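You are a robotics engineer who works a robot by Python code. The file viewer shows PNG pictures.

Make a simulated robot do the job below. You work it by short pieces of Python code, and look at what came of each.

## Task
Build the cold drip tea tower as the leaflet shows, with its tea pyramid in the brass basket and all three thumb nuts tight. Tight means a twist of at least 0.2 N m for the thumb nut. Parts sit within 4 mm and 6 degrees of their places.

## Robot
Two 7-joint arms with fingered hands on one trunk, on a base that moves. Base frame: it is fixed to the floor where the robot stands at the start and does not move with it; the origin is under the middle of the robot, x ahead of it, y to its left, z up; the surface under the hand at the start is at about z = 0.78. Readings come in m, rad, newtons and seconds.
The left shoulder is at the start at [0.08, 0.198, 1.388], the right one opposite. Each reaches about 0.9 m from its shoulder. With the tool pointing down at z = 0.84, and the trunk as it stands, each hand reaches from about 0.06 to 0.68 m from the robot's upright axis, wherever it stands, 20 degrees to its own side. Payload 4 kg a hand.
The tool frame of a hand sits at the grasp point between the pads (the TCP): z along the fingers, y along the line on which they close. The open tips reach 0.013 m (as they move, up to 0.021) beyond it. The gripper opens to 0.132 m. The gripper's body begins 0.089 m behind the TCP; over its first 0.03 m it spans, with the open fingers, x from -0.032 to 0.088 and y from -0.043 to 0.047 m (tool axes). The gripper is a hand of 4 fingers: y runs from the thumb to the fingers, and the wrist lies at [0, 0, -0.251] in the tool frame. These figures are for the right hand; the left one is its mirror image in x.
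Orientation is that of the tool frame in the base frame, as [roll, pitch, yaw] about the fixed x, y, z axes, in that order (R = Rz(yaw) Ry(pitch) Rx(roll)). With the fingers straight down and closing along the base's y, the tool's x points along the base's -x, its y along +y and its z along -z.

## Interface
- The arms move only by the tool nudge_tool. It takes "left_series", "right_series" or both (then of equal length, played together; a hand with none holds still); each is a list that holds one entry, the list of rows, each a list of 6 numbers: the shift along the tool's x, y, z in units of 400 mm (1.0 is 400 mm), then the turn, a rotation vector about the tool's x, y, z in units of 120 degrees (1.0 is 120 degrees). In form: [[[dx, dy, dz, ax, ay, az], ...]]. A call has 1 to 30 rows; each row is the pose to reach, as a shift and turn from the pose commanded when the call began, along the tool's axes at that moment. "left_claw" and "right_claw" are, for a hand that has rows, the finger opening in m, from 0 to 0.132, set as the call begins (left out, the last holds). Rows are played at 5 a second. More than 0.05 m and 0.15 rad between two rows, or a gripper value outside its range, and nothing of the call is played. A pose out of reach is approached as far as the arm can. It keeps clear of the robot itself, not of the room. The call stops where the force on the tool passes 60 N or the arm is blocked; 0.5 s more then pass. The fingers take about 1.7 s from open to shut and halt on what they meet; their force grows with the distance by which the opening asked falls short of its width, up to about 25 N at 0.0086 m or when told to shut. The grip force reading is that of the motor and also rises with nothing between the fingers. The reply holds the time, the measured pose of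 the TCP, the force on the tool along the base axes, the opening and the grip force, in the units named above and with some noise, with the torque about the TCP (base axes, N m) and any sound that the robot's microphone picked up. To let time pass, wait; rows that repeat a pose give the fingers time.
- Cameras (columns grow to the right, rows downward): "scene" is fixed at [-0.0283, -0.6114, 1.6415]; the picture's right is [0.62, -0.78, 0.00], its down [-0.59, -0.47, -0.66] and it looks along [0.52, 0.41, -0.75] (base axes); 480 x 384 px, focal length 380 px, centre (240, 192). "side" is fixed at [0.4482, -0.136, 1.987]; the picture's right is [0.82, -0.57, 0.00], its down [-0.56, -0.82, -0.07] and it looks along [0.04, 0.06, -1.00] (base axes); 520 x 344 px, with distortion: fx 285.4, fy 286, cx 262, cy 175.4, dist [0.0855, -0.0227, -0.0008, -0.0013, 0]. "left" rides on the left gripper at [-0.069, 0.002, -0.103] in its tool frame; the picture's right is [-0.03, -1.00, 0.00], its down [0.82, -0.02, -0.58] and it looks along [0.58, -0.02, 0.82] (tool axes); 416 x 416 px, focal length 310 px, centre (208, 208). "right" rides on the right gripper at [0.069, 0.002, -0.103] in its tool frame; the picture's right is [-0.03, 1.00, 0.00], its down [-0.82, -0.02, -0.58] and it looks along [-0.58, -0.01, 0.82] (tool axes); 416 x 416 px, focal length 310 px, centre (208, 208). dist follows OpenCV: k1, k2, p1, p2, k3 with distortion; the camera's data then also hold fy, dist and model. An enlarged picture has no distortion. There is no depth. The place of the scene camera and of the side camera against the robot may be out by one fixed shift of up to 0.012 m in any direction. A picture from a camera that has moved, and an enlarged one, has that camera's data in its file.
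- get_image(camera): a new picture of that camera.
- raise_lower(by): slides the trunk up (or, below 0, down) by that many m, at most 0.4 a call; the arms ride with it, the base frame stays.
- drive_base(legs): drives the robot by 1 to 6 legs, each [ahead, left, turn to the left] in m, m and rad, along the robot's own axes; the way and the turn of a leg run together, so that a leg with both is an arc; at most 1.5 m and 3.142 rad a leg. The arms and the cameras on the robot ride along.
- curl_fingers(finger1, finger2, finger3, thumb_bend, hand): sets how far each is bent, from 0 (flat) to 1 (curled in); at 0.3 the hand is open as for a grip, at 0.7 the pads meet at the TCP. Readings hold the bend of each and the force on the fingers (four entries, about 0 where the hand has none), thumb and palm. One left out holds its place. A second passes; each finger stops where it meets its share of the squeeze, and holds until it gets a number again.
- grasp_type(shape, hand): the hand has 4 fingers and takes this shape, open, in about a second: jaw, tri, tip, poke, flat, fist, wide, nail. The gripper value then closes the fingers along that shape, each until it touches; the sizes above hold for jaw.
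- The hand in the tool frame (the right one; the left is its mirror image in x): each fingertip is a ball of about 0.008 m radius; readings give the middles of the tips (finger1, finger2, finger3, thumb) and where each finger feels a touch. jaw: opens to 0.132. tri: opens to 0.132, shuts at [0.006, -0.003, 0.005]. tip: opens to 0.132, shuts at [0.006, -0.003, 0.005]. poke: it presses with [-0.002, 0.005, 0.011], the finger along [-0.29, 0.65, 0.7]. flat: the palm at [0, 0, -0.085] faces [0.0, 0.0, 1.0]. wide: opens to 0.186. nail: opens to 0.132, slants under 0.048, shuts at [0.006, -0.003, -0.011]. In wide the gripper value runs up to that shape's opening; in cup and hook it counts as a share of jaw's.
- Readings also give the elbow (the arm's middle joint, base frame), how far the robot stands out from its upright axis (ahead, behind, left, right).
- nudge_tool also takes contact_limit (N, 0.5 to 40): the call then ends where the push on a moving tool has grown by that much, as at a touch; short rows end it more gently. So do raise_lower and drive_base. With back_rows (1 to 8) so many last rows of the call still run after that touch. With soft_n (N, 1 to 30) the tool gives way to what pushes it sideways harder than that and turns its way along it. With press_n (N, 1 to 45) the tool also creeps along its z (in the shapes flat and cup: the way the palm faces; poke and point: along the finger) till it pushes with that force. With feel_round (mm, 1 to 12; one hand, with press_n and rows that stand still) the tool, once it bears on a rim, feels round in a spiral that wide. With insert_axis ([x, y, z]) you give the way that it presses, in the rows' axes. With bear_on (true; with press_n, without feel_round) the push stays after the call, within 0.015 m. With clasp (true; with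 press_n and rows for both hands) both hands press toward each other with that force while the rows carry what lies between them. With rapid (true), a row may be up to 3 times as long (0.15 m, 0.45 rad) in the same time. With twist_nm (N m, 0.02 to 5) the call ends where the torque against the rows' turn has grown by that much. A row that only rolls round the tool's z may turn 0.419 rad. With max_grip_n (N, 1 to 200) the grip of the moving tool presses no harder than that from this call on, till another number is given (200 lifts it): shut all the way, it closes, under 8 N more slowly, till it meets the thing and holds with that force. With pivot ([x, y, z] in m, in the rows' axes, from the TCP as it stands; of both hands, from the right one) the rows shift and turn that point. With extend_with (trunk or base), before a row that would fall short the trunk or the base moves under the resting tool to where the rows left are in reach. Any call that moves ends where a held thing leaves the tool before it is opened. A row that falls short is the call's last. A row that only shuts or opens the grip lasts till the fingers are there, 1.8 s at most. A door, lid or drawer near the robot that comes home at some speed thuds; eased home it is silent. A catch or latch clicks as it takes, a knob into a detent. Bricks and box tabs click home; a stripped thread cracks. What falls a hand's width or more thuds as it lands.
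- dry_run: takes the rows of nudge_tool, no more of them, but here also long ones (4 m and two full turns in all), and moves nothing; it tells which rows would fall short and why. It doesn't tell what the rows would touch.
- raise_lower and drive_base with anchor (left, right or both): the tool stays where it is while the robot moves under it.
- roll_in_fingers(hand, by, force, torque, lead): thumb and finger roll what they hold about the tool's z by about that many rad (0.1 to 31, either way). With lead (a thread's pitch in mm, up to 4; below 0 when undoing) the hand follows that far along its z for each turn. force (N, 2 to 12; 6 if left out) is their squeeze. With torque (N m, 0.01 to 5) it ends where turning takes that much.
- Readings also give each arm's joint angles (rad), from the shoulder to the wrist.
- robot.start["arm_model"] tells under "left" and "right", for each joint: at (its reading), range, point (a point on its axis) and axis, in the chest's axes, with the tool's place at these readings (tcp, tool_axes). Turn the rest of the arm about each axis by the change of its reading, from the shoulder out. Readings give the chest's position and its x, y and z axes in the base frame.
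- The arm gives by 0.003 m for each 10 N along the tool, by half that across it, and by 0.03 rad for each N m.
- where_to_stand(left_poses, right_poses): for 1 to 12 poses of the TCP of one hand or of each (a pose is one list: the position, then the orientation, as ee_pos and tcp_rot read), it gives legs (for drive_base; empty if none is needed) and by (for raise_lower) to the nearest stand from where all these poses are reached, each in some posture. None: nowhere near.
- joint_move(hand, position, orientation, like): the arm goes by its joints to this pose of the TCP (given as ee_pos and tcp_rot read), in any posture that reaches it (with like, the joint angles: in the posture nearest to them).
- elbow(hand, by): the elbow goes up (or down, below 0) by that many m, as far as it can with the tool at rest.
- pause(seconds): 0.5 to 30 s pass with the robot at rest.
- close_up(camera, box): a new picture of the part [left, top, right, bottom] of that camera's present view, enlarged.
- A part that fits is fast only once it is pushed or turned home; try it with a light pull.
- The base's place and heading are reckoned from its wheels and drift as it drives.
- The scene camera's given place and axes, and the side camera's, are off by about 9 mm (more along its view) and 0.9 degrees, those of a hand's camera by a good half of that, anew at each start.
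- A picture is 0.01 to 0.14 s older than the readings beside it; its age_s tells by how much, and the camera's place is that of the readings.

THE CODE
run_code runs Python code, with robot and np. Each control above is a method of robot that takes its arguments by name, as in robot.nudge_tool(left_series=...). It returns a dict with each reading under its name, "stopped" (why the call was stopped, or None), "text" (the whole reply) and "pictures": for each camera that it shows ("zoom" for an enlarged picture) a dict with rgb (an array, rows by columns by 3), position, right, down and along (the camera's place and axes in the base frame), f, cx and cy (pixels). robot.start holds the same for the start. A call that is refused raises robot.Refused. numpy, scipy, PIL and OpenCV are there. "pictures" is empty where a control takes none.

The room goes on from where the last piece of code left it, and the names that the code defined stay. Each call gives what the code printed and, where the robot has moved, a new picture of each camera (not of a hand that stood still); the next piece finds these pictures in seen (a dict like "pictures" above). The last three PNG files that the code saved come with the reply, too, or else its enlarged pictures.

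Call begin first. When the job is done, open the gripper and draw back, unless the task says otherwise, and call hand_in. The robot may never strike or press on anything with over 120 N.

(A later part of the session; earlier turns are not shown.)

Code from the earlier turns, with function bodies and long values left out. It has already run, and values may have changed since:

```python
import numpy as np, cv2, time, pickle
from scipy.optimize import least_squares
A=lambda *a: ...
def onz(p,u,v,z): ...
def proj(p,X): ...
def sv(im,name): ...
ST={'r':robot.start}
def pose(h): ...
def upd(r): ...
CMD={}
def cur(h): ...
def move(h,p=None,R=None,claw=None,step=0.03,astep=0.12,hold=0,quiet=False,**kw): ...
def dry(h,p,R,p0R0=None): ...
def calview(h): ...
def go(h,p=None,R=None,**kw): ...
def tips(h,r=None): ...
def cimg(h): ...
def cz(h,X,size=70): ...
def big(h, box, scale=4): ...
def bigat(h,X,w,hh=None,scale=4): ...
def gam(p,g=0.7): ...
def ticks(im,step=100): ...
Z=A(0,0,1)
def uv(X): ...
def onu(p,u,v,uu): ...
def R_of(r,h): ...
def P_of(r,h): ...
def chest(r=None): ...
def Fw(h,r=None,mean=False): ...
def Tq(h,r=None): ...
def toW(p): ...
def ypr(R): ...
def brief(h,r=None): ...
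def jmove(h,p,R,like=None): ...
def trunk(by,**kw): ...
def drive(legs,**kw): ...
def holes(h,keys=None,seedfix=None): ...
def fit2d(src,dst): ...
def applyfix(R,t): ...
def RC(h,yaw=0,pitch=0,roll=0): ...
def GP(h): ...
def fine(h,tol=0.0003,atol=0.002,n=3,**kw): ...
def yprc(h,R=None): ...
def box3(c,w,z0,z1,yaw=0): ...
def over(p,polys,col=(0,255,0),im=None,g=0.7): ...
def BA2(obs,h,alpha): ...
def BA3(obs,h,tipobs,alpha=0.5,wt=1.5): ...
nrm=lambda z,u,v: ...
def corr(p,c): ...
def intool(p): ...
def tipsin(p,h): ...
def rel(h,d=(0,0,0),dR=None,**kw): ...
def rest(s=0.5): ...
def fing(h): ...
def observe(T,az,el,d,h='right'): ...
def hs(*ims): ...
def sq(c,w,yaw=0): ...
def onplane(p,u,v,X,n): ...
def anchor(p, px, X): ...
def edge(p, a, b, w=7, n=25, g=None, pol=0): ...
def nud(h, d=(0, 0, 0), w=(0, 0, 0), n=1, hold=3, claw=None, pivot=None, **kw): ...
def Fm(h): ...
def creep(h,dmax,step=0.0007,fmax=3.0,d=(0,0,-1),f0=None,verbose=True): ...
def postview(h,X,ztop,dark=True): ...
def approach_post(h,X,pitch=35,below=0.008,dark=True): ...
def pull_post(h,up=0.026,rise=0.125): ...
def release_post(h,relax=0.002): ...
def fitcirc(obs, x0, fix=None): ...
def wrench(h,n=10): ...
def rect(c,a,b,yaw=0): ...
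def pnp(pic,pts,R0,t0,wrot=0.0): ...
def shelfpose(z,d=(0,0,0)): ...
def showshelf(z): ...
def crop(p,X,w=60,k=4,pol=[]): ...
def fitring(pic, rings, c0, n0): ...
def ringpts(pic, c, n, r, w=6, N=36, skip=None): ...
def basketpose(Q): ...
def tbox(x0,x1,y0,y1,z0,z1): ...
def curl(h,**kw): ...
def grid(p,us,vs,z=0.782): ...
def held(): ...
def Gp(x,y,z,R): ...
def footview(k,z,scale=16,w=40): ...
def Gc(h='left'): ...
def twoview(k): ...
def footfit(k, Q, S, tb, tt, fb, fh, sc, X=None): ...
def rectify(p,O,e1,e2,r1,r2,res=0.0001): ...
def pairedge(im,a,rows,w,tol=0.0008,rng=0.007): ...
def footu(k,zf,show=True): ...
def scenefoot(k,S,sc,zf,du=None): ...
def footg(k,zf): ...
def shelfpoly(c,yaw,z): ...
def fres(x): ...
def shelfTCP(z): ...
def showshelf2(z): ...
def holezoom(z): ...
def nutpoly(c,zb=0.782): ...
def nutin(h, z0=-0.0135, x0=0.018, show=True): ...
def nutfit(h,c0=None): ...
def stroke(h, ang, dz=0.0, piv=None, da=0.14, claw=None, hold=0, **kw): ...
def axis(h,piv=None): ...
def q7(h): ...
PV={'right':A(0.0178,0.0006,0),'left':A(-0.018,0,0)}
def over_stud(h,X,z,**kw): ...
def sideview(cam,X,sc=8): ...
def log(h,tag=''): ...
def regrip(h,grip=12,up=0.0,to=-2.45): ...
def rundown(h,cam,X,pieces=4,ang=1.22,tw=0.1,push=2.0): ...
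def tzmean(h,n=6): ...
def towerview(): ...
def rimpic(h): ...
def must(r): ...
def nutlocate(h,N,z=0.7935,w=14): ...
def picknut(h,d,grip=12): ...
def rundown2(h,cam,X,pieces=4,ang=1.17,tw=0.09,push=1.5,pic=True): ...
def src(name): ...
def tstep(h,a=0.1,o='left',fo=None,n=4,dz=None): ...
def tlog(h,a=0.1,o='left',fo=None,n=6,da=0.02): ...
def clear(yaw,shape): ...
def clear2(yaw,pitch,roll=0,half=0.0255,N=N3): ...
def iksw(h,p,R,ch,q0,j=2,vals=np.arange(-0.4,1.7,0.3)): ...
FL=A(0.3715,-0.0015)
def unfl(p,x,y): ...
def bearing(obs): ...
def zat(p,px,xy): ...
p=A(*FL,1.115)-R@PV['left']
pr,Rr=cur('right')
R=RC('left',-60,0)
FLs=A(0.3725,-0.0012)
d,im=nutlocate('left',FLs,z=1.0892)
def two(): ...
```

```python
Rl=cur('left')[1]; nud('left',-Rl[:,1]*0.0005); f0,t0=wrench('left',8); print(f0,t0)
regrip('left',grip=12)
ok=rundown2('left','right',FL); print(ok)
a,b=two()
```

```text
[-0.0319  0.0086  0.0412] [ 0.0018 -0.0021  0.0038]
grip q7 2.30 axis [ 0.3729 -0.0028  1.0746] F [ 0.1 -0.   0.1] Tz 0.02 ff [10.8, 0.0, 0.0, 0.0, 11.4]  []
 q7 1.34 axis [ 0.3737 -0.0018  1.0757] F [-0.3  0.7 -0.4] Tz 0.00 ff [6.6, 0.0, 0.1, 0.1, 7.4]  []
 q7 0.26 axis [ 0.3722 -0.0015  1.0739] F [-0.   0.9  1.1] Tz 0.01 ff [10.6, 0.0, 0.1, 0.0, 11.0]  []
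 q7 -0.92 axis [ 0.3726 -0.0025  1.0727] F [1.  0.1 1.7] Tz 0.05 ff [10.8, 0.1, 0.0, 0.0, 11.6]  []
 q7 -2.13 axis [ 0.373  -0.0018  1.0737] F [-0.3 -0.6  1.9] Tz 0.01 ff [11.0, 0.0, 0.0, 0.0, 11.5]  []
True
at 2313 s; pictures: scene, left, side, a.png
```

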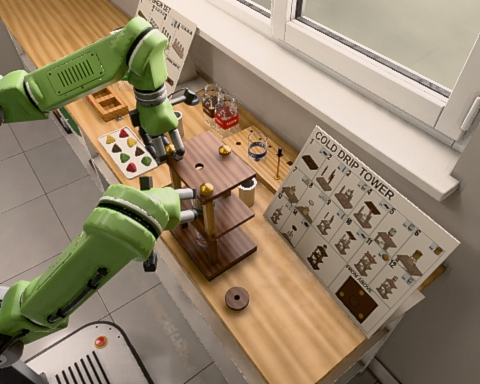

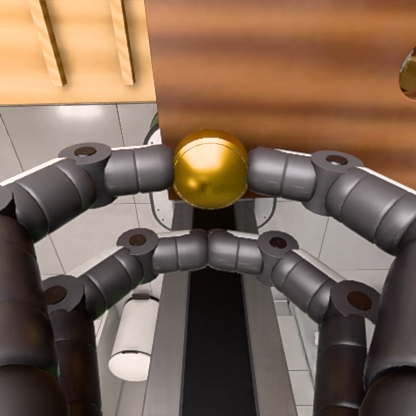

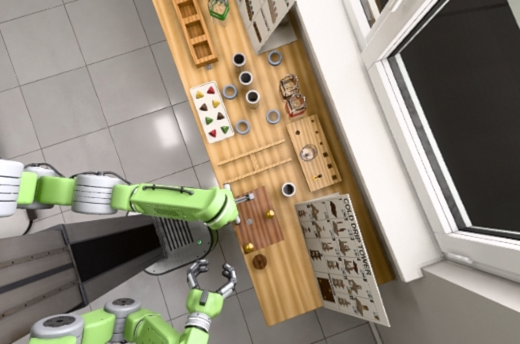

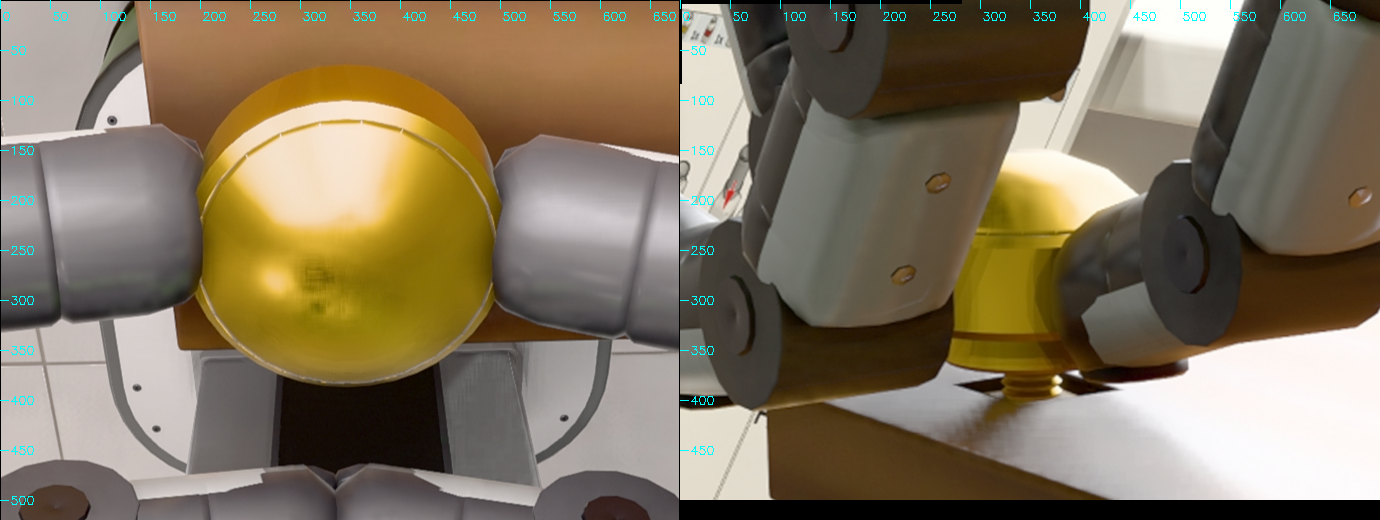

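```python
ims=[sideview('right',A(*FL,1.082))]
for i in range(2):
    regrip('left',grip=12,up=0.0004); ok=rundown2('left','right',FL); ims.append(sideview('right',A(*FL,1.082)))
    if not ok: break
print(ok); sv(hs(*[ticks(i,50) for i in ims]),'a.png')
```

```text
grip q7 2.23 axis [ 0.373  -0.0014  1.0737] F [-0.2  0.2 -0. ] Tz -0.04 ff [9.9, 0.0, 0.1, 0.0, 10.5]  []
 q7 1.27 axis [ 0.3731 -0.0021  1.0734] F [-0.5  1.   0.1] Tz 0.02 ff [11.5, 0.0, 0.1, 0.0, 12.3]  []
 q7 0.17 axis [ 0.3716 -0.0011  1.0729] F [1.  0.4 1.3] Tz 0.05 ff [11.8, 0.1, 0.0, 0.0, 12.4]  []
 q7 -1.03 axis [ 0.3727 -0.001   1.0733] F [0.7 0.2 0.4] Tz 0.03 ff [11.6, 0.1, 0.1, 0.1, 11.8]  []
 q7 -2.22 axis [ 0.3738 -0.0026  1.0738] F [ 0.3 -0.6  1.6] Tz 0.04 ff [11.9, 0.1, 0.1, 0.0, 12.3]  []
grip q7 2.28 axis [ 0.3732 -0.0026  1.0718] F [-0.1 -0.1  0.1] Tz -0.03 ff [11.1, 0.1, 0.0, 0.0, 11.9]  []
 q7 1.28 axis [ 0.3719 -0.0022  1.0709] F [ 0.2 -0.4 -0.1] Tz 0.01 ff [12.3, 0.0, 0.0, 0.0, 12.0]  []
 q7 0.18 axis [ 0.3721 -0.0019  1.0719] F [0.2 0.1 0.3] Tz 0.03 ff [12.0, 0.0, 0.1, 0.0, 11.8]  []
 q7 -1.06 axis [ 0.3727 -0.002   1.0712] F [ 0.1 -0.1  1.1] Tz -0.00 ff [12.3, 0.0, 0.0, 0.0, 12.4]  []
 q7 -2.29 axis [ 0.3715 -0.0021  1.0705] F [0.5 0.2 1.5] Tz 0.04 ff [12.8, 0.0, 0.1, 0.0, 12.2]  []
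True
at 2360 s; pictures: scene, left, side, a.png
```

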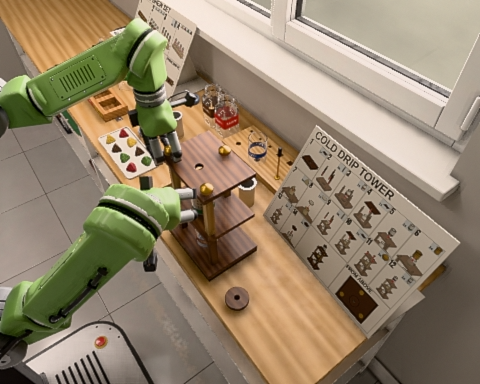

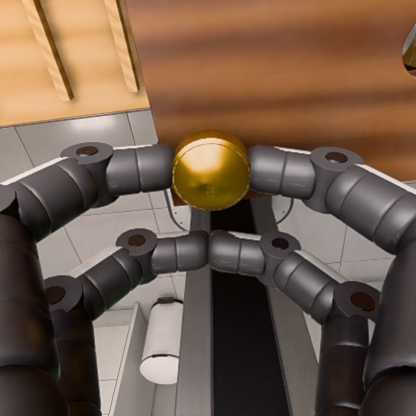

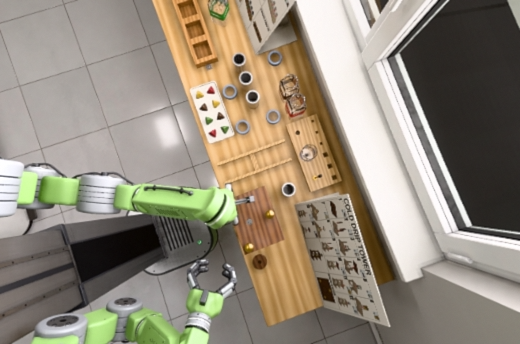

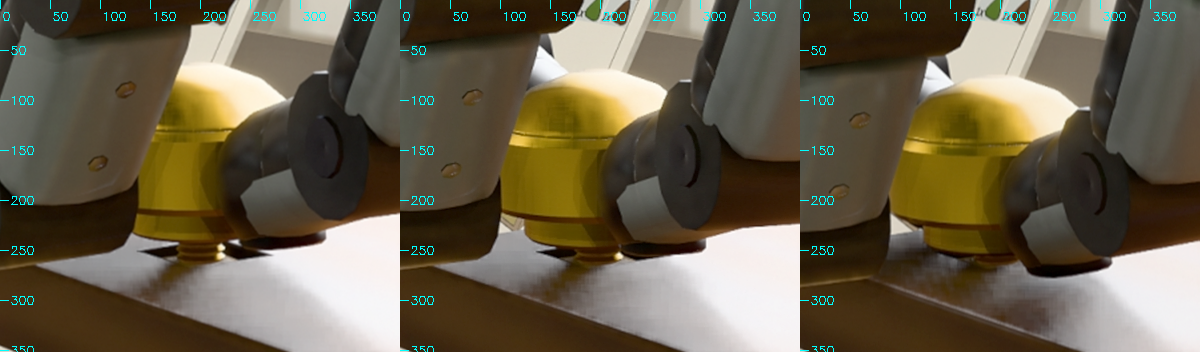

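```python
ims=[]
for i,up in enumerate((0.0018,0.0008)):
    regrip('left',grip=12,up=up); ok=rundown2('left','right',FL,push=1.0); ims.append(sideview('right',A(*FL,1.082)))
    if not ok: break
print(ok); sv(hs(*[ticks(i,50) for i in ims]),'a.png')
```

```text
grip q7 2.30 axis [ 0.3713 -0.002   1.073 ] F [-0.1  0.1  0.1] Tz -0.02 ff [11.3, 0.0, 0.1, 0.1, 12.0]  []
 q7 1.32 axis [ 0.3741 -0.001   1.0719] F [-0.6 -0.1  1.2] Tz 0.01 ff [12.1, 0.0, 0.1, 0.0, 12.1]  []
 q7 0.24 axis [ 0.3731 -0.0016  1.0717] F [1.2 0.6 1.6] Tz 0.03 ff [11.7, 0.0, 0.0, 0.1, 13.1]  []
 q7 -0.96 axis [ 0.3732 -0.0014  1.0725] F [-0.1  0.1  0.5] Tz 0.02 ff [11.8, 0.1, 0.0, 0.0, 11.8]  []
 q7 -2.20 axis [ 0.3731 -0.0016  1.0714] F [0.7 0.5 1.7] Tz 0.01 ff [12.5, 0.1, 0.0, 0.0, 12.0]  []
grip q7 2.25 axis [ 0.3728 -0.0018  1.0723] F [-0.1 -0.1 -0.1] Tz 0.02 ff [10.9, 0.1, 0.1, 0.1, 11.5]  []
 q7 1.29 axis [ 0.3722 -0.0014  1.072 ] F [ 1.1 -0.6  1.4] Tz 0.04 ff [12.5, 0.1, 0.0, 0.0, 11.6]  []
 q7 0.20 axis [ 0.3733 -0.0021  1.0725] F [-0.  -0.1  2. ] Tz 0.00 ff [12.2, 0.0, 0.0, 0.1, 12.2]  []
 q7 -1.02 axis [ 0.3726 -0.0013  1.0715] F [ 0.1 -0.2  1.2] Tz 0.05 ff [12.0, 0.0, 0.1, 0.1, 12.1]  []
 q7 -2.20 axis [ 0.3725 -0.003   1.0719] F [ 0.2  0.3 -0. ] Tz 0.04 ff [12.0, 0.0, 0.1, 0.0, 11.2]  []
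True
at 2406 s; pictures: scene, side, a.png
```

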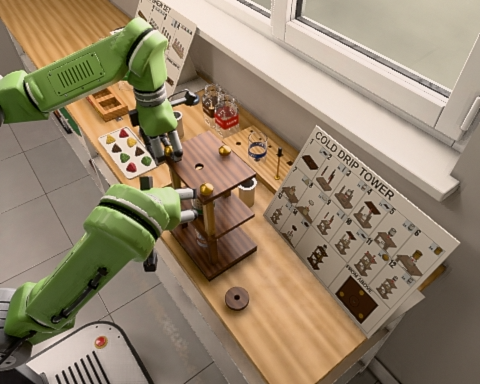

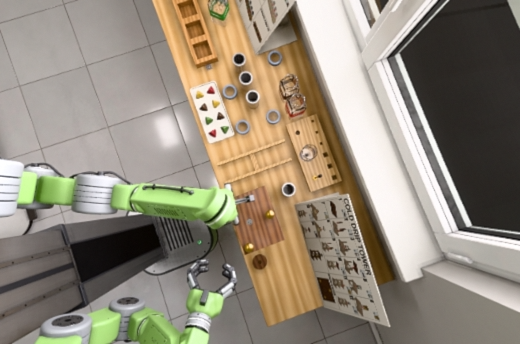

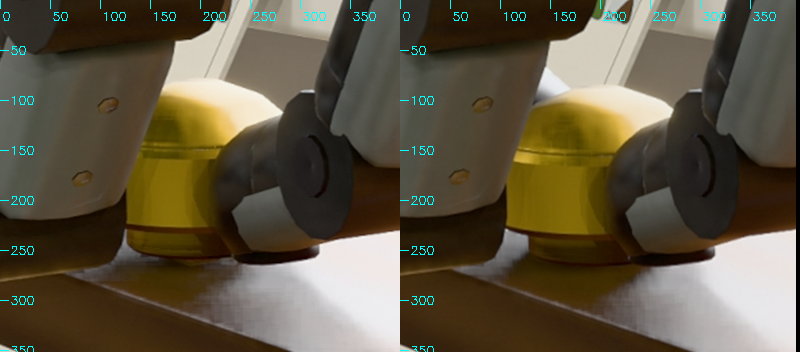

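```python
move('left',claw=0.036,hold=3,quiet=True)
upd(robot.grasp_type(shape='jaw',hand='right')); move('right',claw=0.003,hold=8,quiet=True,max_grip_n=200)
go('right',A(0.37,-0.225,1.115),RC('right',70,20),step=0.02)
go('right',A(0.462,-0.215,1.10),RC('right',90,0),step=0.02)
go('right',A(0.462,-0.203,1.0726),step=0.01)
fr0,tr0=wrench('right',4)
s,F=creep('right',0.02,0.001,0.6,d=(0,1,0),f0=fr0); brief('right'); fing('right'); brief('left')
```

```text
R p [ 0.3714 -0.2271  1.1142] ypr [70.2  20.17  0.21] F [-0.   0.2 -0.8] T [-0.02  0.    0.02] w 0.0025 gf 0.0 
R p [ 0.4623 -0.2175  1.0992] ypr [90.25  0.11  0.09] F [ 1.4 -0.2 -0.1] T [-0.    0.04 -0.01] w 0.0025 gf 0.0 
R p [ 0.4648 -0.2041  1.0719] ypr [90.14  0.11  0.09] F [ 0.7 -0.2  0.4] T [-0.01  0.01  0.02] w 0.0025 gf 0.1 
creep [(1.0, [0.2, 0.3, -0.2]), (2.0, [0.1, 0.5, -0.1]), (3.0, [0.1, 0.1, 0.1]), (4.0, [0.0, 0.2, 0.0]), (5.0, [-0.1, 0.3, -0.2]), (6.0, [0.2, 0.4, 0.1]), (7.0, [0.1, 0.3, 0.1]), (8.0, [-0.3, 0.2, -0.2]), (9.0, [-0.3, 0.4, 0.0]), (10.0, [0.0, 0.3, -0.2]), (11.0, [-0.1, 0.1, 0.3]), (12.0, [-0.0, 0.2, -0.2]), (13.0, [0.0, -0.1, -0.6]), (14.0, [0.1, 0.5, -0.2]), (15.0, [-0.2, 0.0, 0.1]), (16.0, [-0.3, -0.9, -0.2])] 
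R p [ 0.4629 -0.1875  1.0726] ypr [90.14  0.11 -0.03] F [ 0.2 -1.2 -0.1] T [-0.02  0.03  0.03] w 0.0025 gf 0.0 
  ff [0.0, 0.8, 0.4, 0.0, 0.1, 0.0] tips [[0.0185, 0.0093, 0.0052], [-0.018, 0.0094, 0.0054], [-0.0181, -0.0089, 0.0062], [0.0183, -0.0097, 0.005]] {'right_touch': [None, [-0.026, 0.0118, 0.0026], [-0.0256, -0.0118, 0.0027], None]}
L p [ 0.3549 -0.0013  1.0716] ypr [-6.7   0.11 -0.15] F [ 0.3  1.  -0.3] T [-0.06 -0.02  0.01] w 0.0363 gf 0.0
at 2436 s; pictures: scene, right, left, side
```

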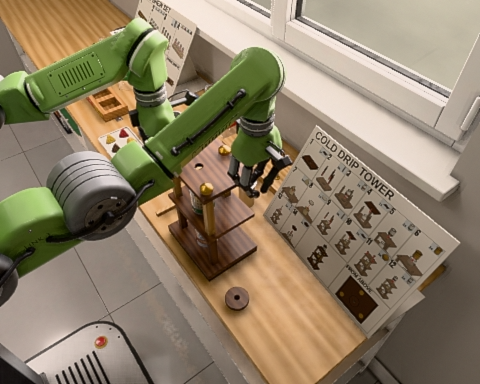

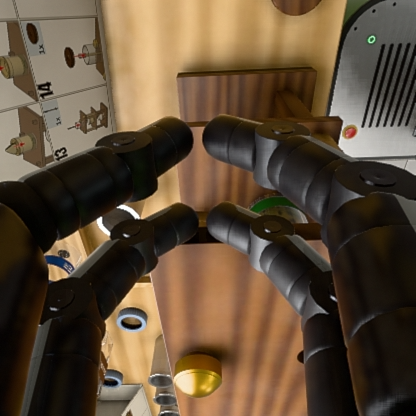

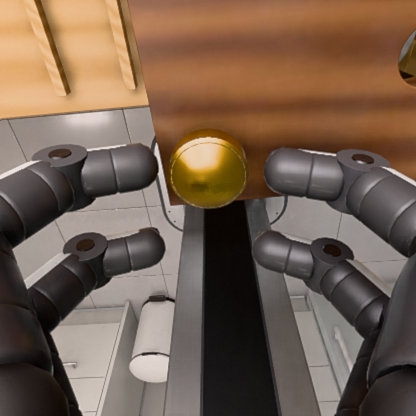

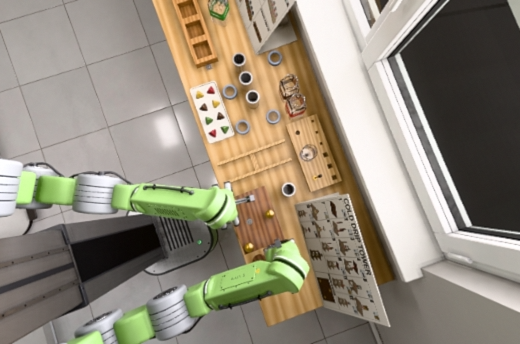

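```python
nud('right',[0,-0.0007,0])
nud('left',[0,0,0.001])
must(stroke('left',-2.25,piv=PV['left'],da=0.148,hold=1)); must(stroke('left',-2.2,piv=PV['left'],da=0.148,hold=2))
ff,_=wrench('left',3); s,F=creep('left',0.007,0.0007,0.9,f0=ff); brief('left')
nud('left',[0,0,0.0021]); f0,t0=wrench('left',8)
r=move('left',claw=0.0,hold=5,quiet=True,max_grip_n=12); log('left','grip')
ok=rundown2('left','right',FL,pieces=8,ang=0.58,push=0.5); print(ok, (Fm('right')-fr0).round(1), ST['r']['right_finger forces'])
```

```text
creep [(0.7, [0.1, 0.1, 0.2]), (1.4, [-0.2, 0.2, -0.1]), (2.1, [0.1, 0.2, 0.1]), (2.8, [0.0, -0.2, 0.0]), (3.5, [0.0, -0.3, 0.6]), (4.2, [0.2, -0.4, 1.4])] 
L p [0.3797 0.0148 1.07  ] ypr [-111.78   -0.11    0.03] F [ 0.1 -0.3  1.9] T [-0.04 -0.01 -0.02] w 0.0358 gf 0.1 
grip q7 2.04 axis [0.3722 0.0004 1.0695] F [-0.1  0.1  0.1] Tz 0.01 ff [10.6, 0.0, 0.0, 0.1, 10.9]  []
 q7 1.57 axis [ 0.3726 -0.0013  1.07  ] F [0.4 1.5 0.4] Tz -0.01 ff [3.8, 0.0, 0.0, 0.1, 4.8]  []
 q7 1.08 axis [ 0.3738 -0.0017  1.0711] F [0.4 1.5 0.4] Tz 0.10 ff [7.3, 0.0, 0.0, 0.1, 5.2] stopped in row 6 (left hand): the torque grew by the amount asked; the commanded pose is now the measured one []
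False [ 0.3 -0.6 -0. ] [0.1, 0.1, 0.0, 0.0, 0.1, 0.0]
at 2464 s; pictures: scene, left, side
```

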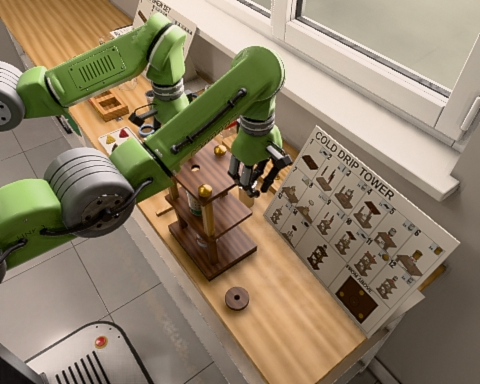

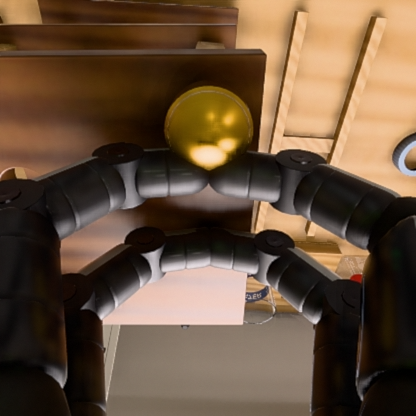

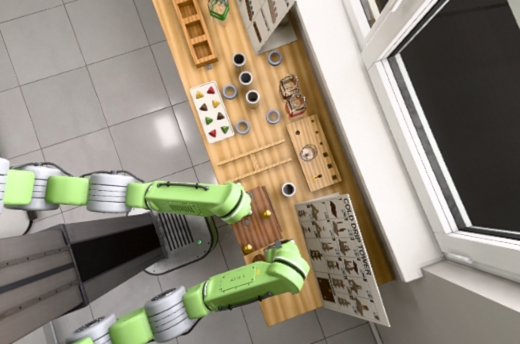

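```python
a,b=towerview(); rest(0.5); brief('left'); brief('right'); print(Fm('left')-f0); fing('left')
d,im=nutlocate('left',A(0.36,-0.001),z=1.0859); print(d)
```

```text
L p [ 0.3919 -0.0011  1.0712] ypr [-178.02   -0.23   -0.09] F [ 2.3 -2.   0. ] T [ 0.05 -0.14  0.05] w 0.0002 gf 12.3 
R p [ 0.4621 -0.1889  1.0741] ypr [90.14  0.11 -0.03] F [ 0.   0.6 -0.2] T [-0.01 -0.03 -0.02] w 0.0025 gf 0.0 
[ 1.8272 -0.9235  0.3887]
  ff [7.0, 0.0, 0.1, 0.0, 5.7, 0.1] tips [[-0.0182, 0.0069, -0.0123], [0.0183, 0.0027, -0.0096], [0.0187, -0.004, -0.0097], [-0.0171, -0.0063, -0.0133]] {'left_touch': [[-0.021, 0.0031, -0.0115], None, None, [-0.0209, -0.0031, -0.0103]]}
nut [ 0.3566 -0.0011  1.0859] pinch [ 0.3742 -0.0017  1.0716] res 0.13 12
[-0.0176  0.0006  0.0143]
at 2465 s; pictures: scene, side, a.png
```

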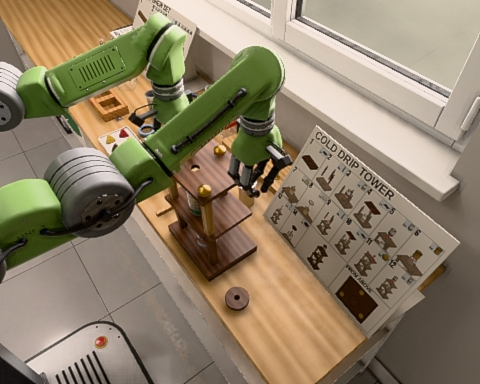

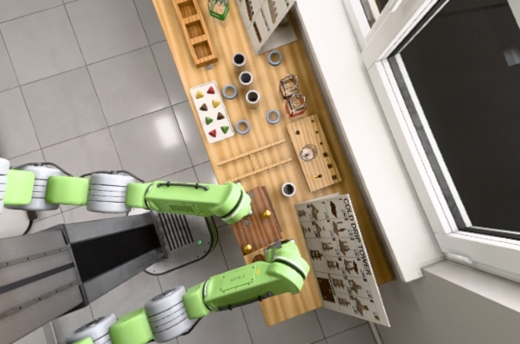

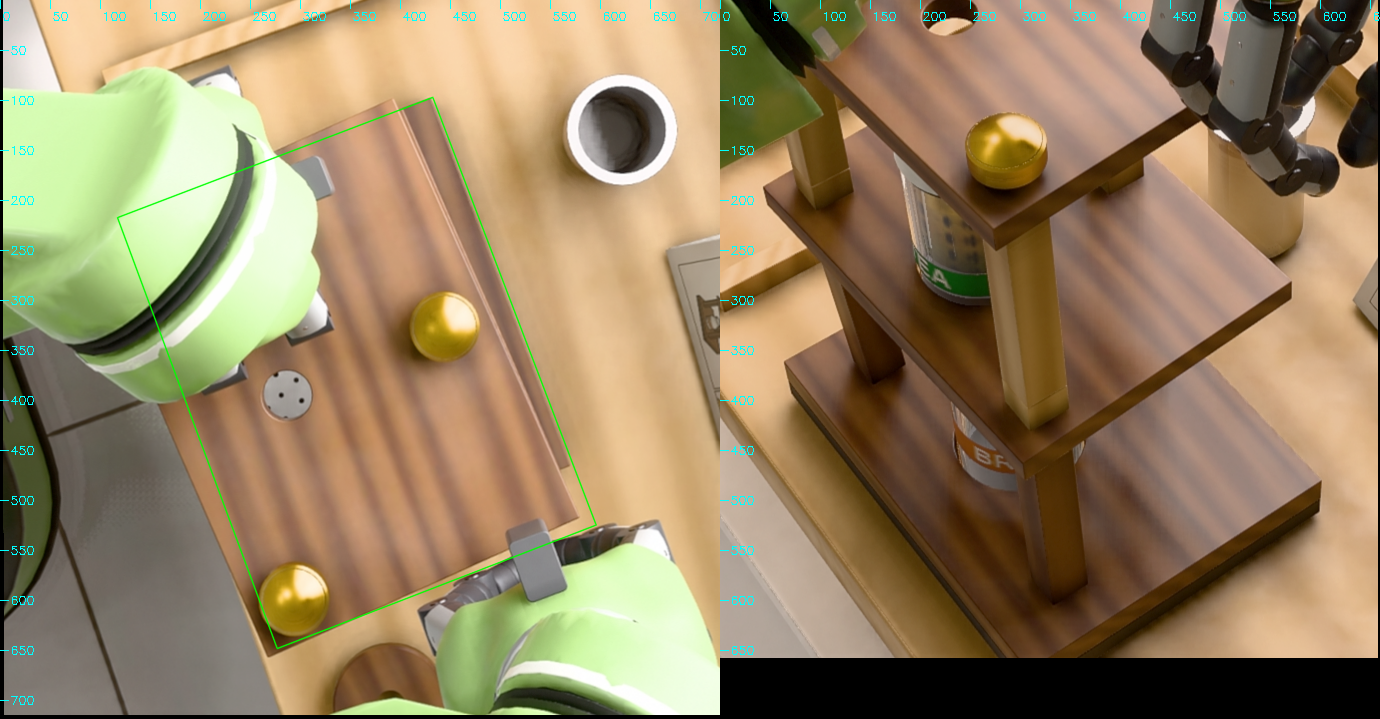

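```python
nud('right',[0,-0.003,0])
CMD['left']=None
for i in range(11):
    must(nud('left',[0.002,0,0],n=2,hold=2)); F=Fm('left')-f0
    print(i,F.round(1),ST['r']['left_finger forces'][:5],axis('left',PV['left']).round(4))
a,b=towerview()
```

```text
0 [ 0.4  0.3 -0.1] [0.0, 0.0, 0.0, 0.0, 0.1] [ 0.3762 -0.0013  1.0741]
1 [ 0.6  0.2 -0.7] [0.0, 0.0, 0.1, 0.0, 0.0] [ 0.3783 -0.0003  1.0726]
2 [1.1 0.1 0.6] [0.1, 0.0, 0.1, 0.0, 0.0] [ 0.3803 -0.0024  1.0742]
3 [0.5 0.6 0.3] [0.1, 0.0, 0.0, 0.0, 0.1] [ 0.3813 -0.0023  1.0725]
4 [ 0.6 -0.4 -0. ] [0.0, 0.0, 0.0, 0.1, 0.0] [ 0.3835 -0.0021  1.0724]
5 [ 0.3 -0.5 -0.5] [0.0, 0.0, 0.0, 0.0, 0.0] [ 0.3849 -0.0015  1.074 ]
6 [ 0.6 -0.  -0.2] [0.0, 0.0, 0.0, 0.0, 0.1] [ 0.3875 -0.0018  1.0725]
7 [ 0.2  0.3 -0.5] [0.0, 0.1, 0.0, 0.0, 0.0] [ 0.3892 -0.0019  1.0738]
8 [ 0.1  0.2 -0.1] [0.0, 0.0, 0.0, 0.0, 0.0] [ 0.3919 -0.0014  1.0735]
9 [ 0.   0.1 -0.1] [0.0, 0.1, 0.0, 0.0, 0.0] [ 0.394  -0.0026  1.0739]
10 [ 0.2 -0.4 -0.2] [0.0, 0.1, 0.0, 0.0, 0.0] [ 0.3953 -0.0023  1.0739]
at 2477 s; pictures: scene, left, side, a.png
```

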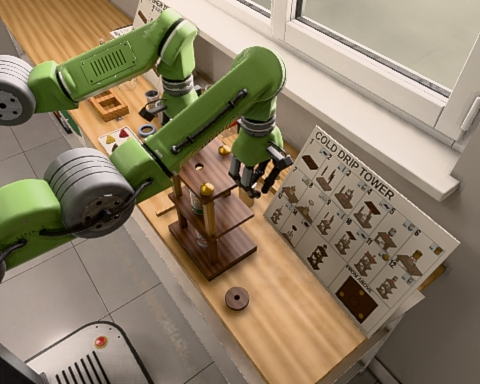

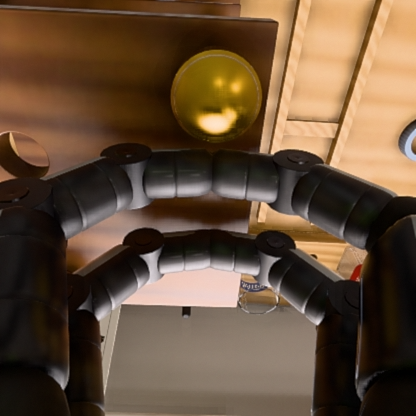

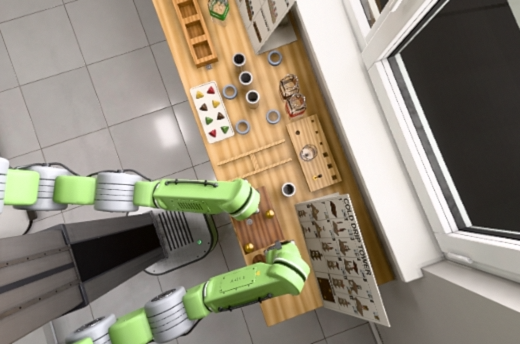

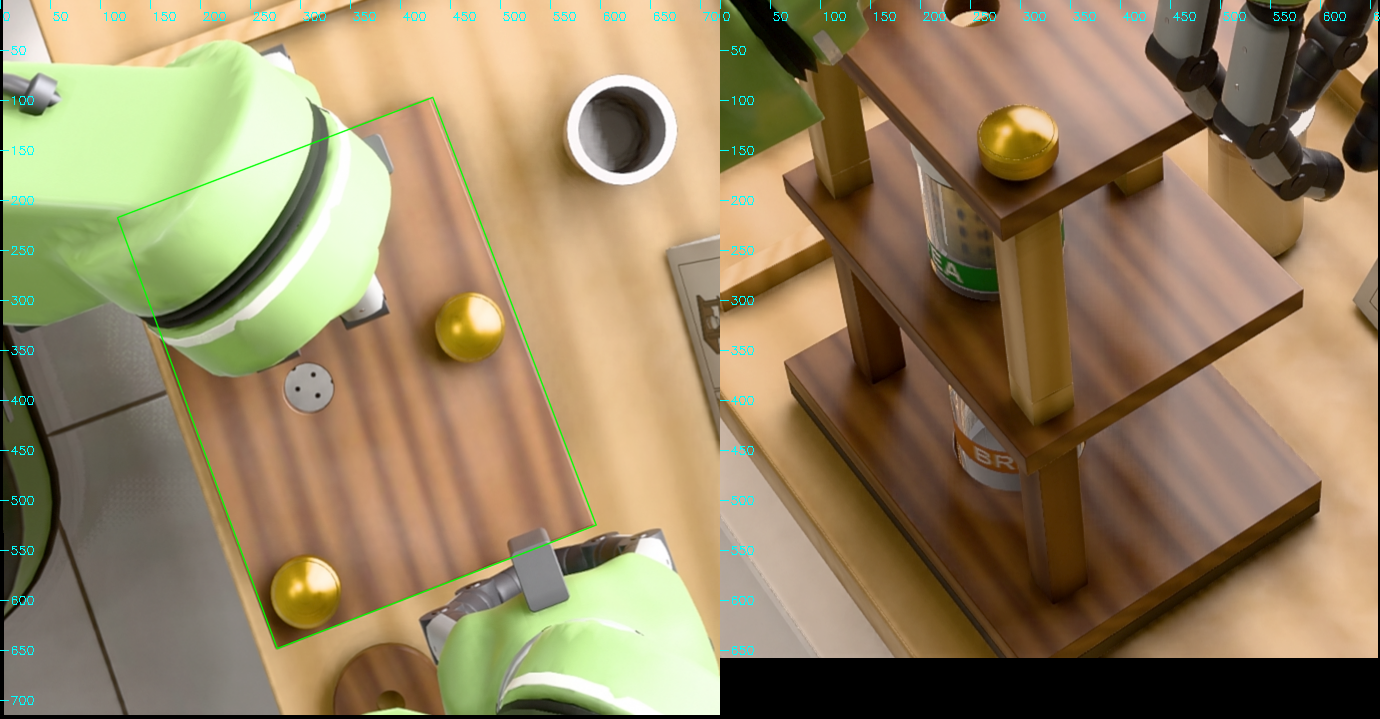

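```python
must(rel('left',[0,0,0.028],step=0.007)); assert pose('left')[0][2]>1.098
move('left',claw=0.037,hold=5,quiet=True)
R=RC('left',0,0); go('left',A(0.3722,-0.0018,1.10)-R@PV['left'],R,step=0.008)
must(rel('left',[0,0,-0.014],step=0.005))
d,im=nutlocate('left',FLs,z=1.0859); print(d); sv(ticks(im,50),'a.png'); print(np.round(ST['r']['left_joint angles'],2))
```

```text
L p [ 0.4137 -0.0013  1.1008] ypr [-177.96   -0.23   -0.03] F [ 0.9 -0.4  0. ] T [-0.    0.01  0.02] w 0.0002 gf 11.8 
L p [ 0.3904 -0.0031  1.1022] ypr [179.98  -0.29  -0.03] F [ 0.4 -0.8  0. ] T [0.02 0.01 0.01] w 0.036 gf 0.2 
L p [ 0.3894 -0.0016  1.0892] ypr [179.98  -0.17  -0.03] F [-0.   0.8 -0.2] T [-0.02 -0.    0.  ] w 0.036 gf 0.1 
nut [ 0.3716 -0.001   1.0859] pinch [ 0.3722 -0.0011  1.0888] res 0.17 24
[-0.0006  0.0001 -0.0029]
[-0.44 -0.02  1.37  0.58  2.15  2.51  1.  ]
at 2482 s; pictures: scene, left, side, a.png
```

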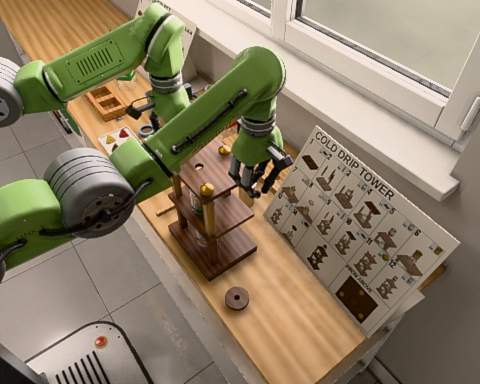

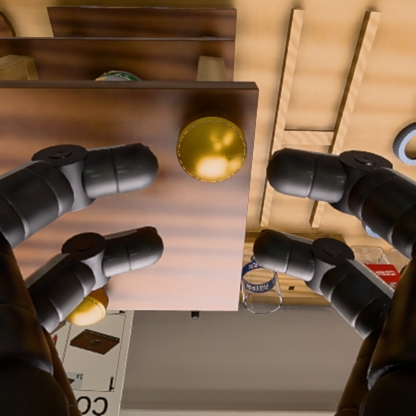

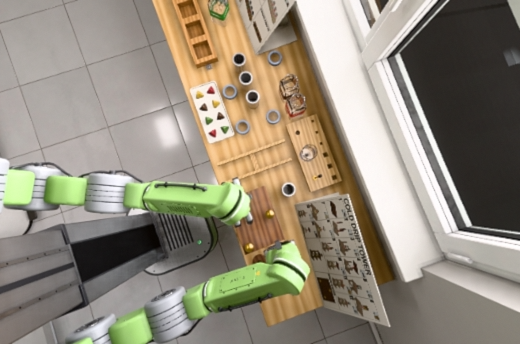

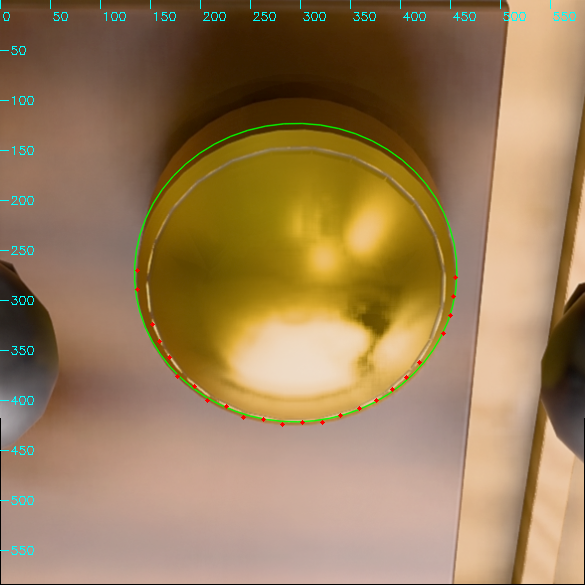

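```python
must(rel('left',[0,0,-0.0135],step=0.004))
ff,_=wrench('left',3); s,F=creep('left',0.009,0.001,0.9,f0=ff); brief('left')
nud('left',[0,0,0.0022])
s,F=creep('right',0.008,0.0007,0.5,d=(0,1,0),f0=fr0); nud('right',[0,-0.0005,0]); print(ST['r']['right_finger forces'])
ds=[nutlocate('left',FLs,z=pose('left')[0][2]+0.0149) for i in range(1)]; d,im=ds[0]; print(d); sv(ticks(im,50),'a.png')
```

```text
L p [ 0.3892 -0.0027  1.075 ] ypr [179.98  -0.17  -0.03] F [ 0.1 -0.6  0.1] T [-0.01 -0.03  0.02] w 0.036 gf 0.1 
creep [(1.0, [-0.3, -0.7, -0.1]), (2.0, [-0.1, -0.5, -0.8]), (3.0, [-0.1, -0.3, -0.5]), (4.0, [0.1, -0.5, -0.3]), (5.0, [-0.5, -0.2, -0.3]), (6.0, [-0.3, -0.3, 0.4]), (7.0, [0.2, -0.9, 2.8])] 
L p [ 0.3892 -0.0032  1.0687] ypr [179.98  -0.17   0.03] F [-0.1 -0.   2.7] T [-0.02  0.    0.01] w 0.0366 gf 0.0 
creep [(0.7, [-0.5, 0.3, -0.1]), (1.4, [-0.2, 0.2, 0.2]), (2.1, [-0.4, 0.4, -0.4]), (2.8, [0.1, 0.1, -0.0]), (3.5, [-0.1, 0.2, -0.1]), (4.2, [-0.1, -0.3, -0.2]), (4.9, [-0.1, -0.4, 0.1]), (5.6, [0.1, -0.4, 0.1]), (6.3, [0.3, -0.7, -0.1])] 
[0.0, 0.3, 0.5, 0.0, 0.0, 0.1]
nut [ 0.3714 -0.0008  1.085 ] pinch [ 0.3718 -0.0028  1.0703] res 0.1 25
[-0.0004  0.002   0.0147]
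at 2501 s; pictures: scene, right, left, side, a.png
```

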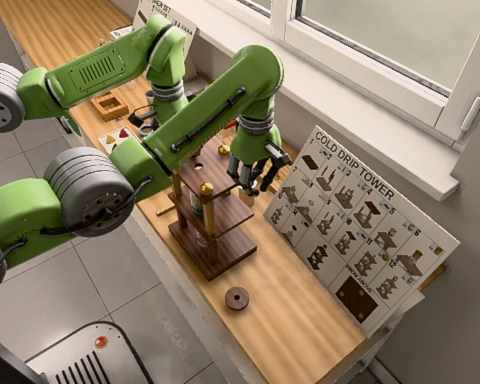

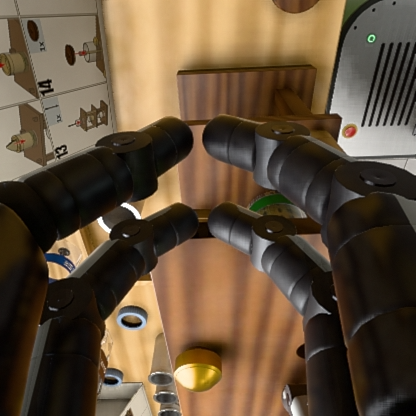

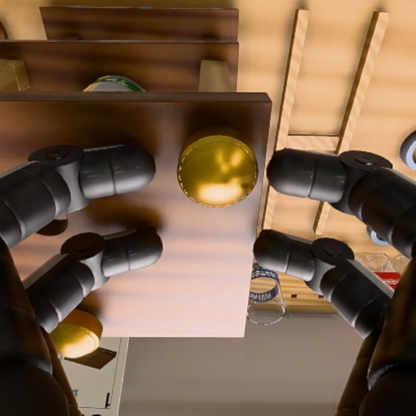

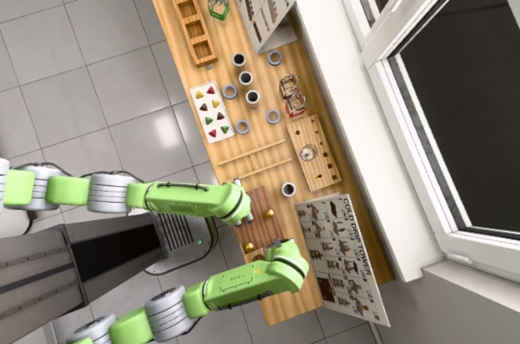

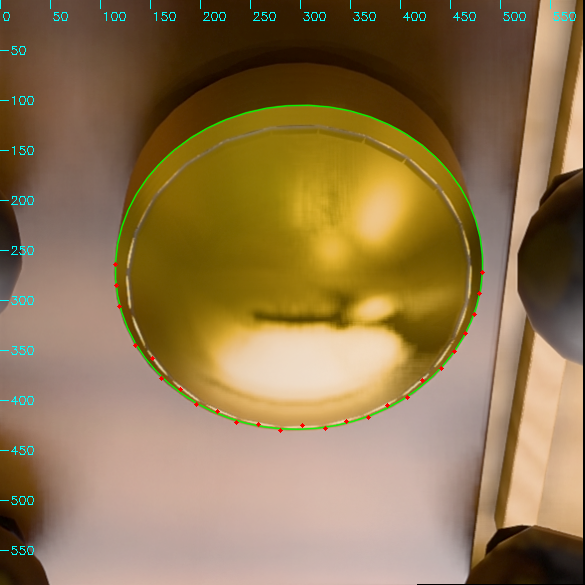

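```python
nud('right',[0,-0.0009,0]); nud('left',[0,0.0011,0])
d,im=nutlocate('left',FLs,z=pose('left')[0][2]+0.0149); print(d,ST['r']['right_finger forces']); sv(ticks(im,50),'a.png')
```

```text
nut [ 0.3717 -0.0004  1.0842] pinch [ 0.3722 -0.0007  1.0699] res 0.16 26
[-0.0005  0.0002  0.0143] [0.1, 0.2, 0.3, 0.0, 0.0, 0.0]
at 2503 s; pictures: scene, side, a.png
```

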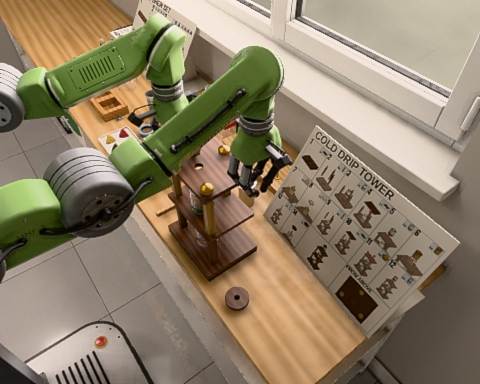

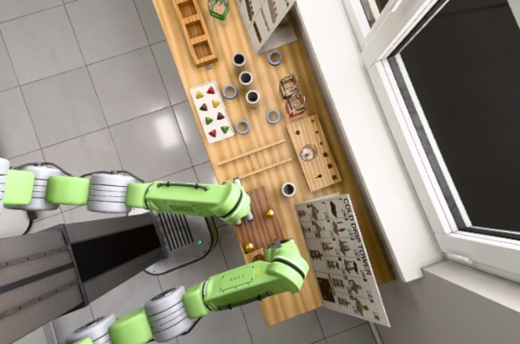

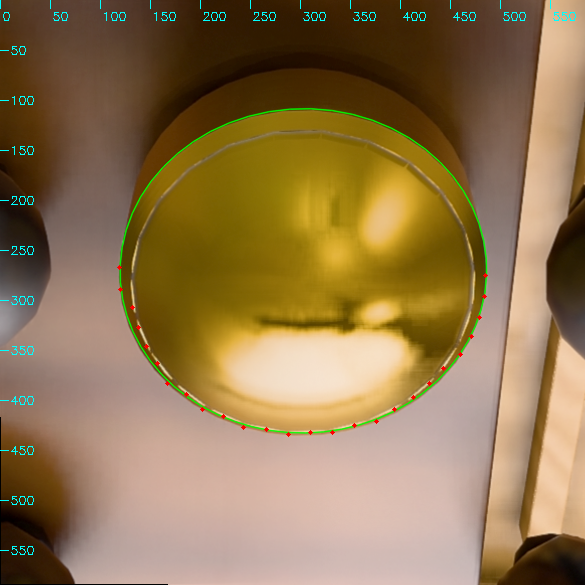

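```python
nud('left',[-0.0003,0,0]); f0,t0=wrench('left',8)
r=move('left',claw=0,hold=8,max_grip_n=24); log('left','grip')
def inpinch(h):
    P=intool(big(h,[150,115,270,225],4)); c=PV[h]+A(0,0,-0.0147)
    for ww in (20,8):
        cc=proj(P,c); pts=ringpts(P,c,Z,0.0135,w=ww,N=48,skip=lambda q:q[1]<cc[1]+50)
        f=lambda x:np.array([np.linalg.norm(onz(P,*q,c[2])[:2]-x)-0.0135 for q in pts])*1000
        s=least_squares(f,c[:2],loss='cauchy',f_scale=0.2,x_scale=0.001); c=A(*s.x,c[2])
    return ((c-PV[h])[:2]*1000).round(1)
print(inpinch('left'))
for i in range(4):
    tz=tlog('left',0.12,o='right',fo=fr0,n=3); e=inpinch('left'); print('   off',e)
    if abs(tz)>0.28 or abs(e[0])>1.6: break
```

```text
L p [ 0.3896 -0.0004  1.0703] ypr [179.98  -0.17  -0.03] F [-0.1  2.4 -0.7] T [0.   0.   0.02] w 0.0063 gf 24.3 
grip q7 1.04 axis [ 0.3716 -0.0004  1.0702] F [-0.1  0.2  0.1] Tz 0.03 ff [21.3, 0.0, 0.1, 0.1, 22.8]  []
[0.7 0.3]
yaw -7.0 Tz [-0.03 -0.01  0.02  0.02] mean 0.001 F [0.1 0.7 0.6] oth [ 0.2 -1.5 -0.3] [0.1, 0.0, 0.0, 0.0, 0.0] ff 22.2 ax [ 0.3724 -0.0009  1.07  ]
   off [-1.3  0.6]
yaw -13.6 Tz [0.05 0.02 0.03 0.04] mean 0.037 F [0.1 0.9 0.8] oth [-0.4 -0.9  0.3] [0.1, 0.0, 0.1, 0.0, 0.0] ff 0.0 ax [0.3717 0.     1.0702]
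Traceback (most recent call last):
  File "code274", line 12, in <module>
    tz=tlog('left',0.12,o='right',fo=fr0,n=3); e=inpinch('left'); print('   off',e)
  File "code228", line 8, in tlog
    assert np.linalg.norm(F)<5 and ST['r'][h+'_finger forces'][0]>15
           ^^^^^^^^^^^^^^^^^^^^^^^^^^^^^^^^^^^^^^^^^^^^^^^^^^^^^^^^^
AssertionError
at 2517 s; pictures: scene, left, side, 5340_zoom.png, 5341_zoom.png, 5342_zoom.png
```

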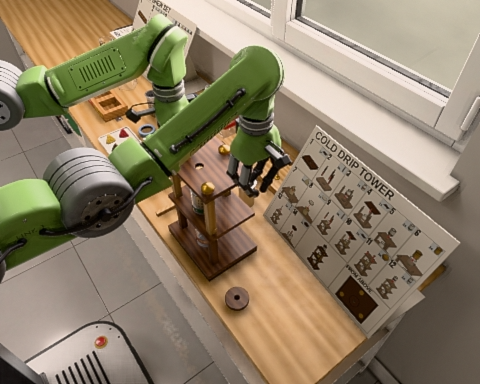

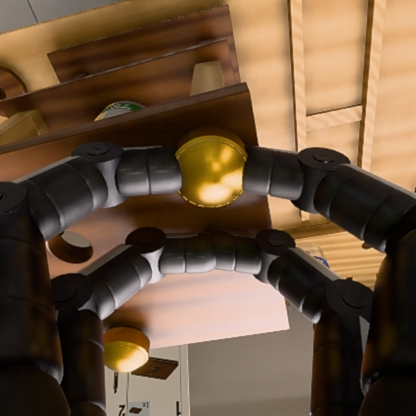

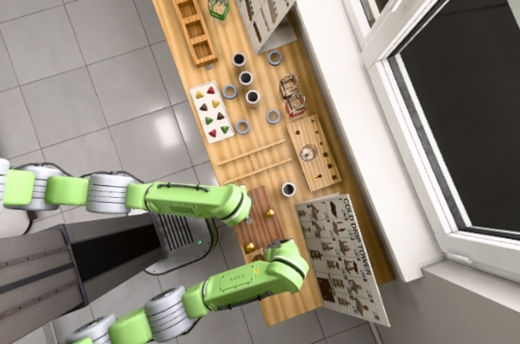

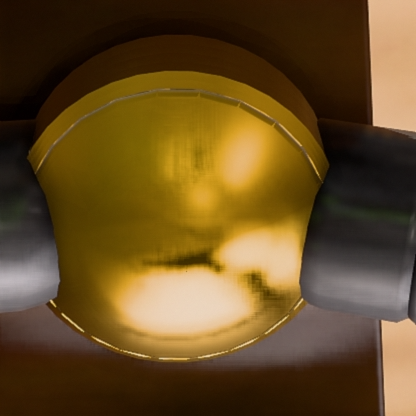

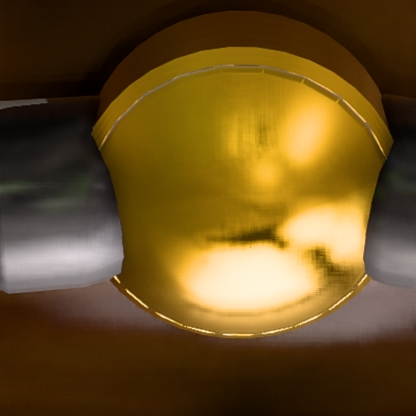

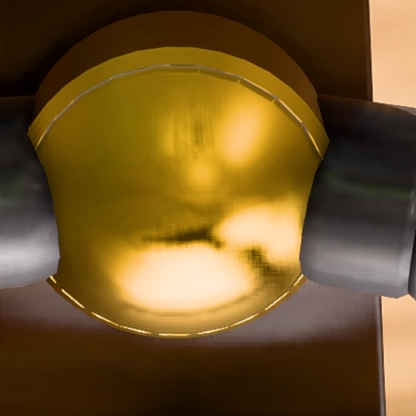

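```python
ST['r'].pop('left_touch',None)
for i in range(3):
    r=rest(0.5); print(r['left_finger forces'],r['left_finger_force'],r['left_grip_width'],r.get('left_touch'),Fm('left').round(1))
print(r['text'][:1800])
q=big('left',[120,110,310,290],4); a,b=towerview(); sv(ticks(gam(q,0.7),50),'b.png')
```

```text
[21.6, 0.0, 0.0, 0.1, 21.5, 0.1] 24.0 0.0024 [[-0.0181, 0.0125, -0.01], None, None, [-0.0185, -0.0116, -0.0107]] [-0.1  0.9  0.9]
[0.0, 0.0, 0.0, 0.0, 0.1, 0.0] 23.9 0.0024 None [-0.3  1.   0.4]
[21.5, 0.1, 0.0, 0.1, 21.3, 0.0] 24.5 0.0024 [[-0.0182, 0.0118, -0.0114], None, None, [-0.0188, -0.0113, -0.0109]] [-0.2  0.4  1.3]
time_s: 2518.8
left_ee_pos: [0.3766, -0.0993, 1.0703]
left_tcp_rot: [-3.141, 0.002, -0.487]
left_ft_force: [-0.8, 1.4, 1.8]
left_mean force: [-0.12, 0.47, 1.27]
left_ft_torque: [0.1, -0.04, 0.0]
left_grip_width: 0.0024
left_finger_force: 24.5
left_shape: nail
left_bend: [0.72, 0.78, 0.77, 0.57]
left_finger forces: [21.5, 0.1, 0.0, 0.1, 21.3, 0.0]
left_fingertips: [[-0.0178, 0.0146, -0.0108], [0.0183, 0.0019, -0.0129], [0.0184, -0.0032, -0.0109], [-0.0183, -0.013, -0.0116]]
left_touch: [[-0.0182, 0.0118, -0.0114], -, -, [-0.0188, -0.0113, -0.0109]]
left_joint angles: [-0.443, -0.017, 1.34, 0.578, 2.201, 2.442, 0.826]
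left_elbow: [0.1448, 0.088, 1.2624]
right_ee_pos: [0.4032, -0.2934, 1.0748]
right_tcp_rot: [-3.141, 0.002, -1.818]
right_ft_force: [-0.5, -0.9, 0.5]
right_mean force: [0.04, -0.8, 0.06]
right_ft_torque: [-0.03, 0.04, 0.0]
right_grip_width: 0.0032
right_finger_force: 0.0
right_shape: jaw
right_bend: [0.69, 0.69, 0.69, 0.69]
right_finger forces: [0.0, 0.0, 0.1, 0.1, 0.1, 0.1]
right_fingertips: [[0.0185, 0.0093, 0.0052], [-0.0183, 0.0099, 0.0046], [-0.0178, -0.0085, 0.0058], [0.0183, -0.0097, 0.005]]
right_joint angles: [-0.024, 0.138, 1.157, 0.628, 2.171, 2.482, -0.941]
right_elbow: [0.1056, -0.2307, 1.2575]
trunk travel left (down, up): [-0.843, -0.003]
robot x, y, heading: [-0.1171, 0.0228, -0.238]
stands out: [0.637, 0.275, 0.287, 0.281]
chest position: [-0.1115, 0.0215, 1.4328]
chest axes: [[0.9716, -0.2364, -0.0025], [0.2364, 0.9717, 0.0006], [0.0023, -0.0012, 1.0]]
stops so far: 2
at 2519 s; pictures: scene, side, a.png, b.png
```

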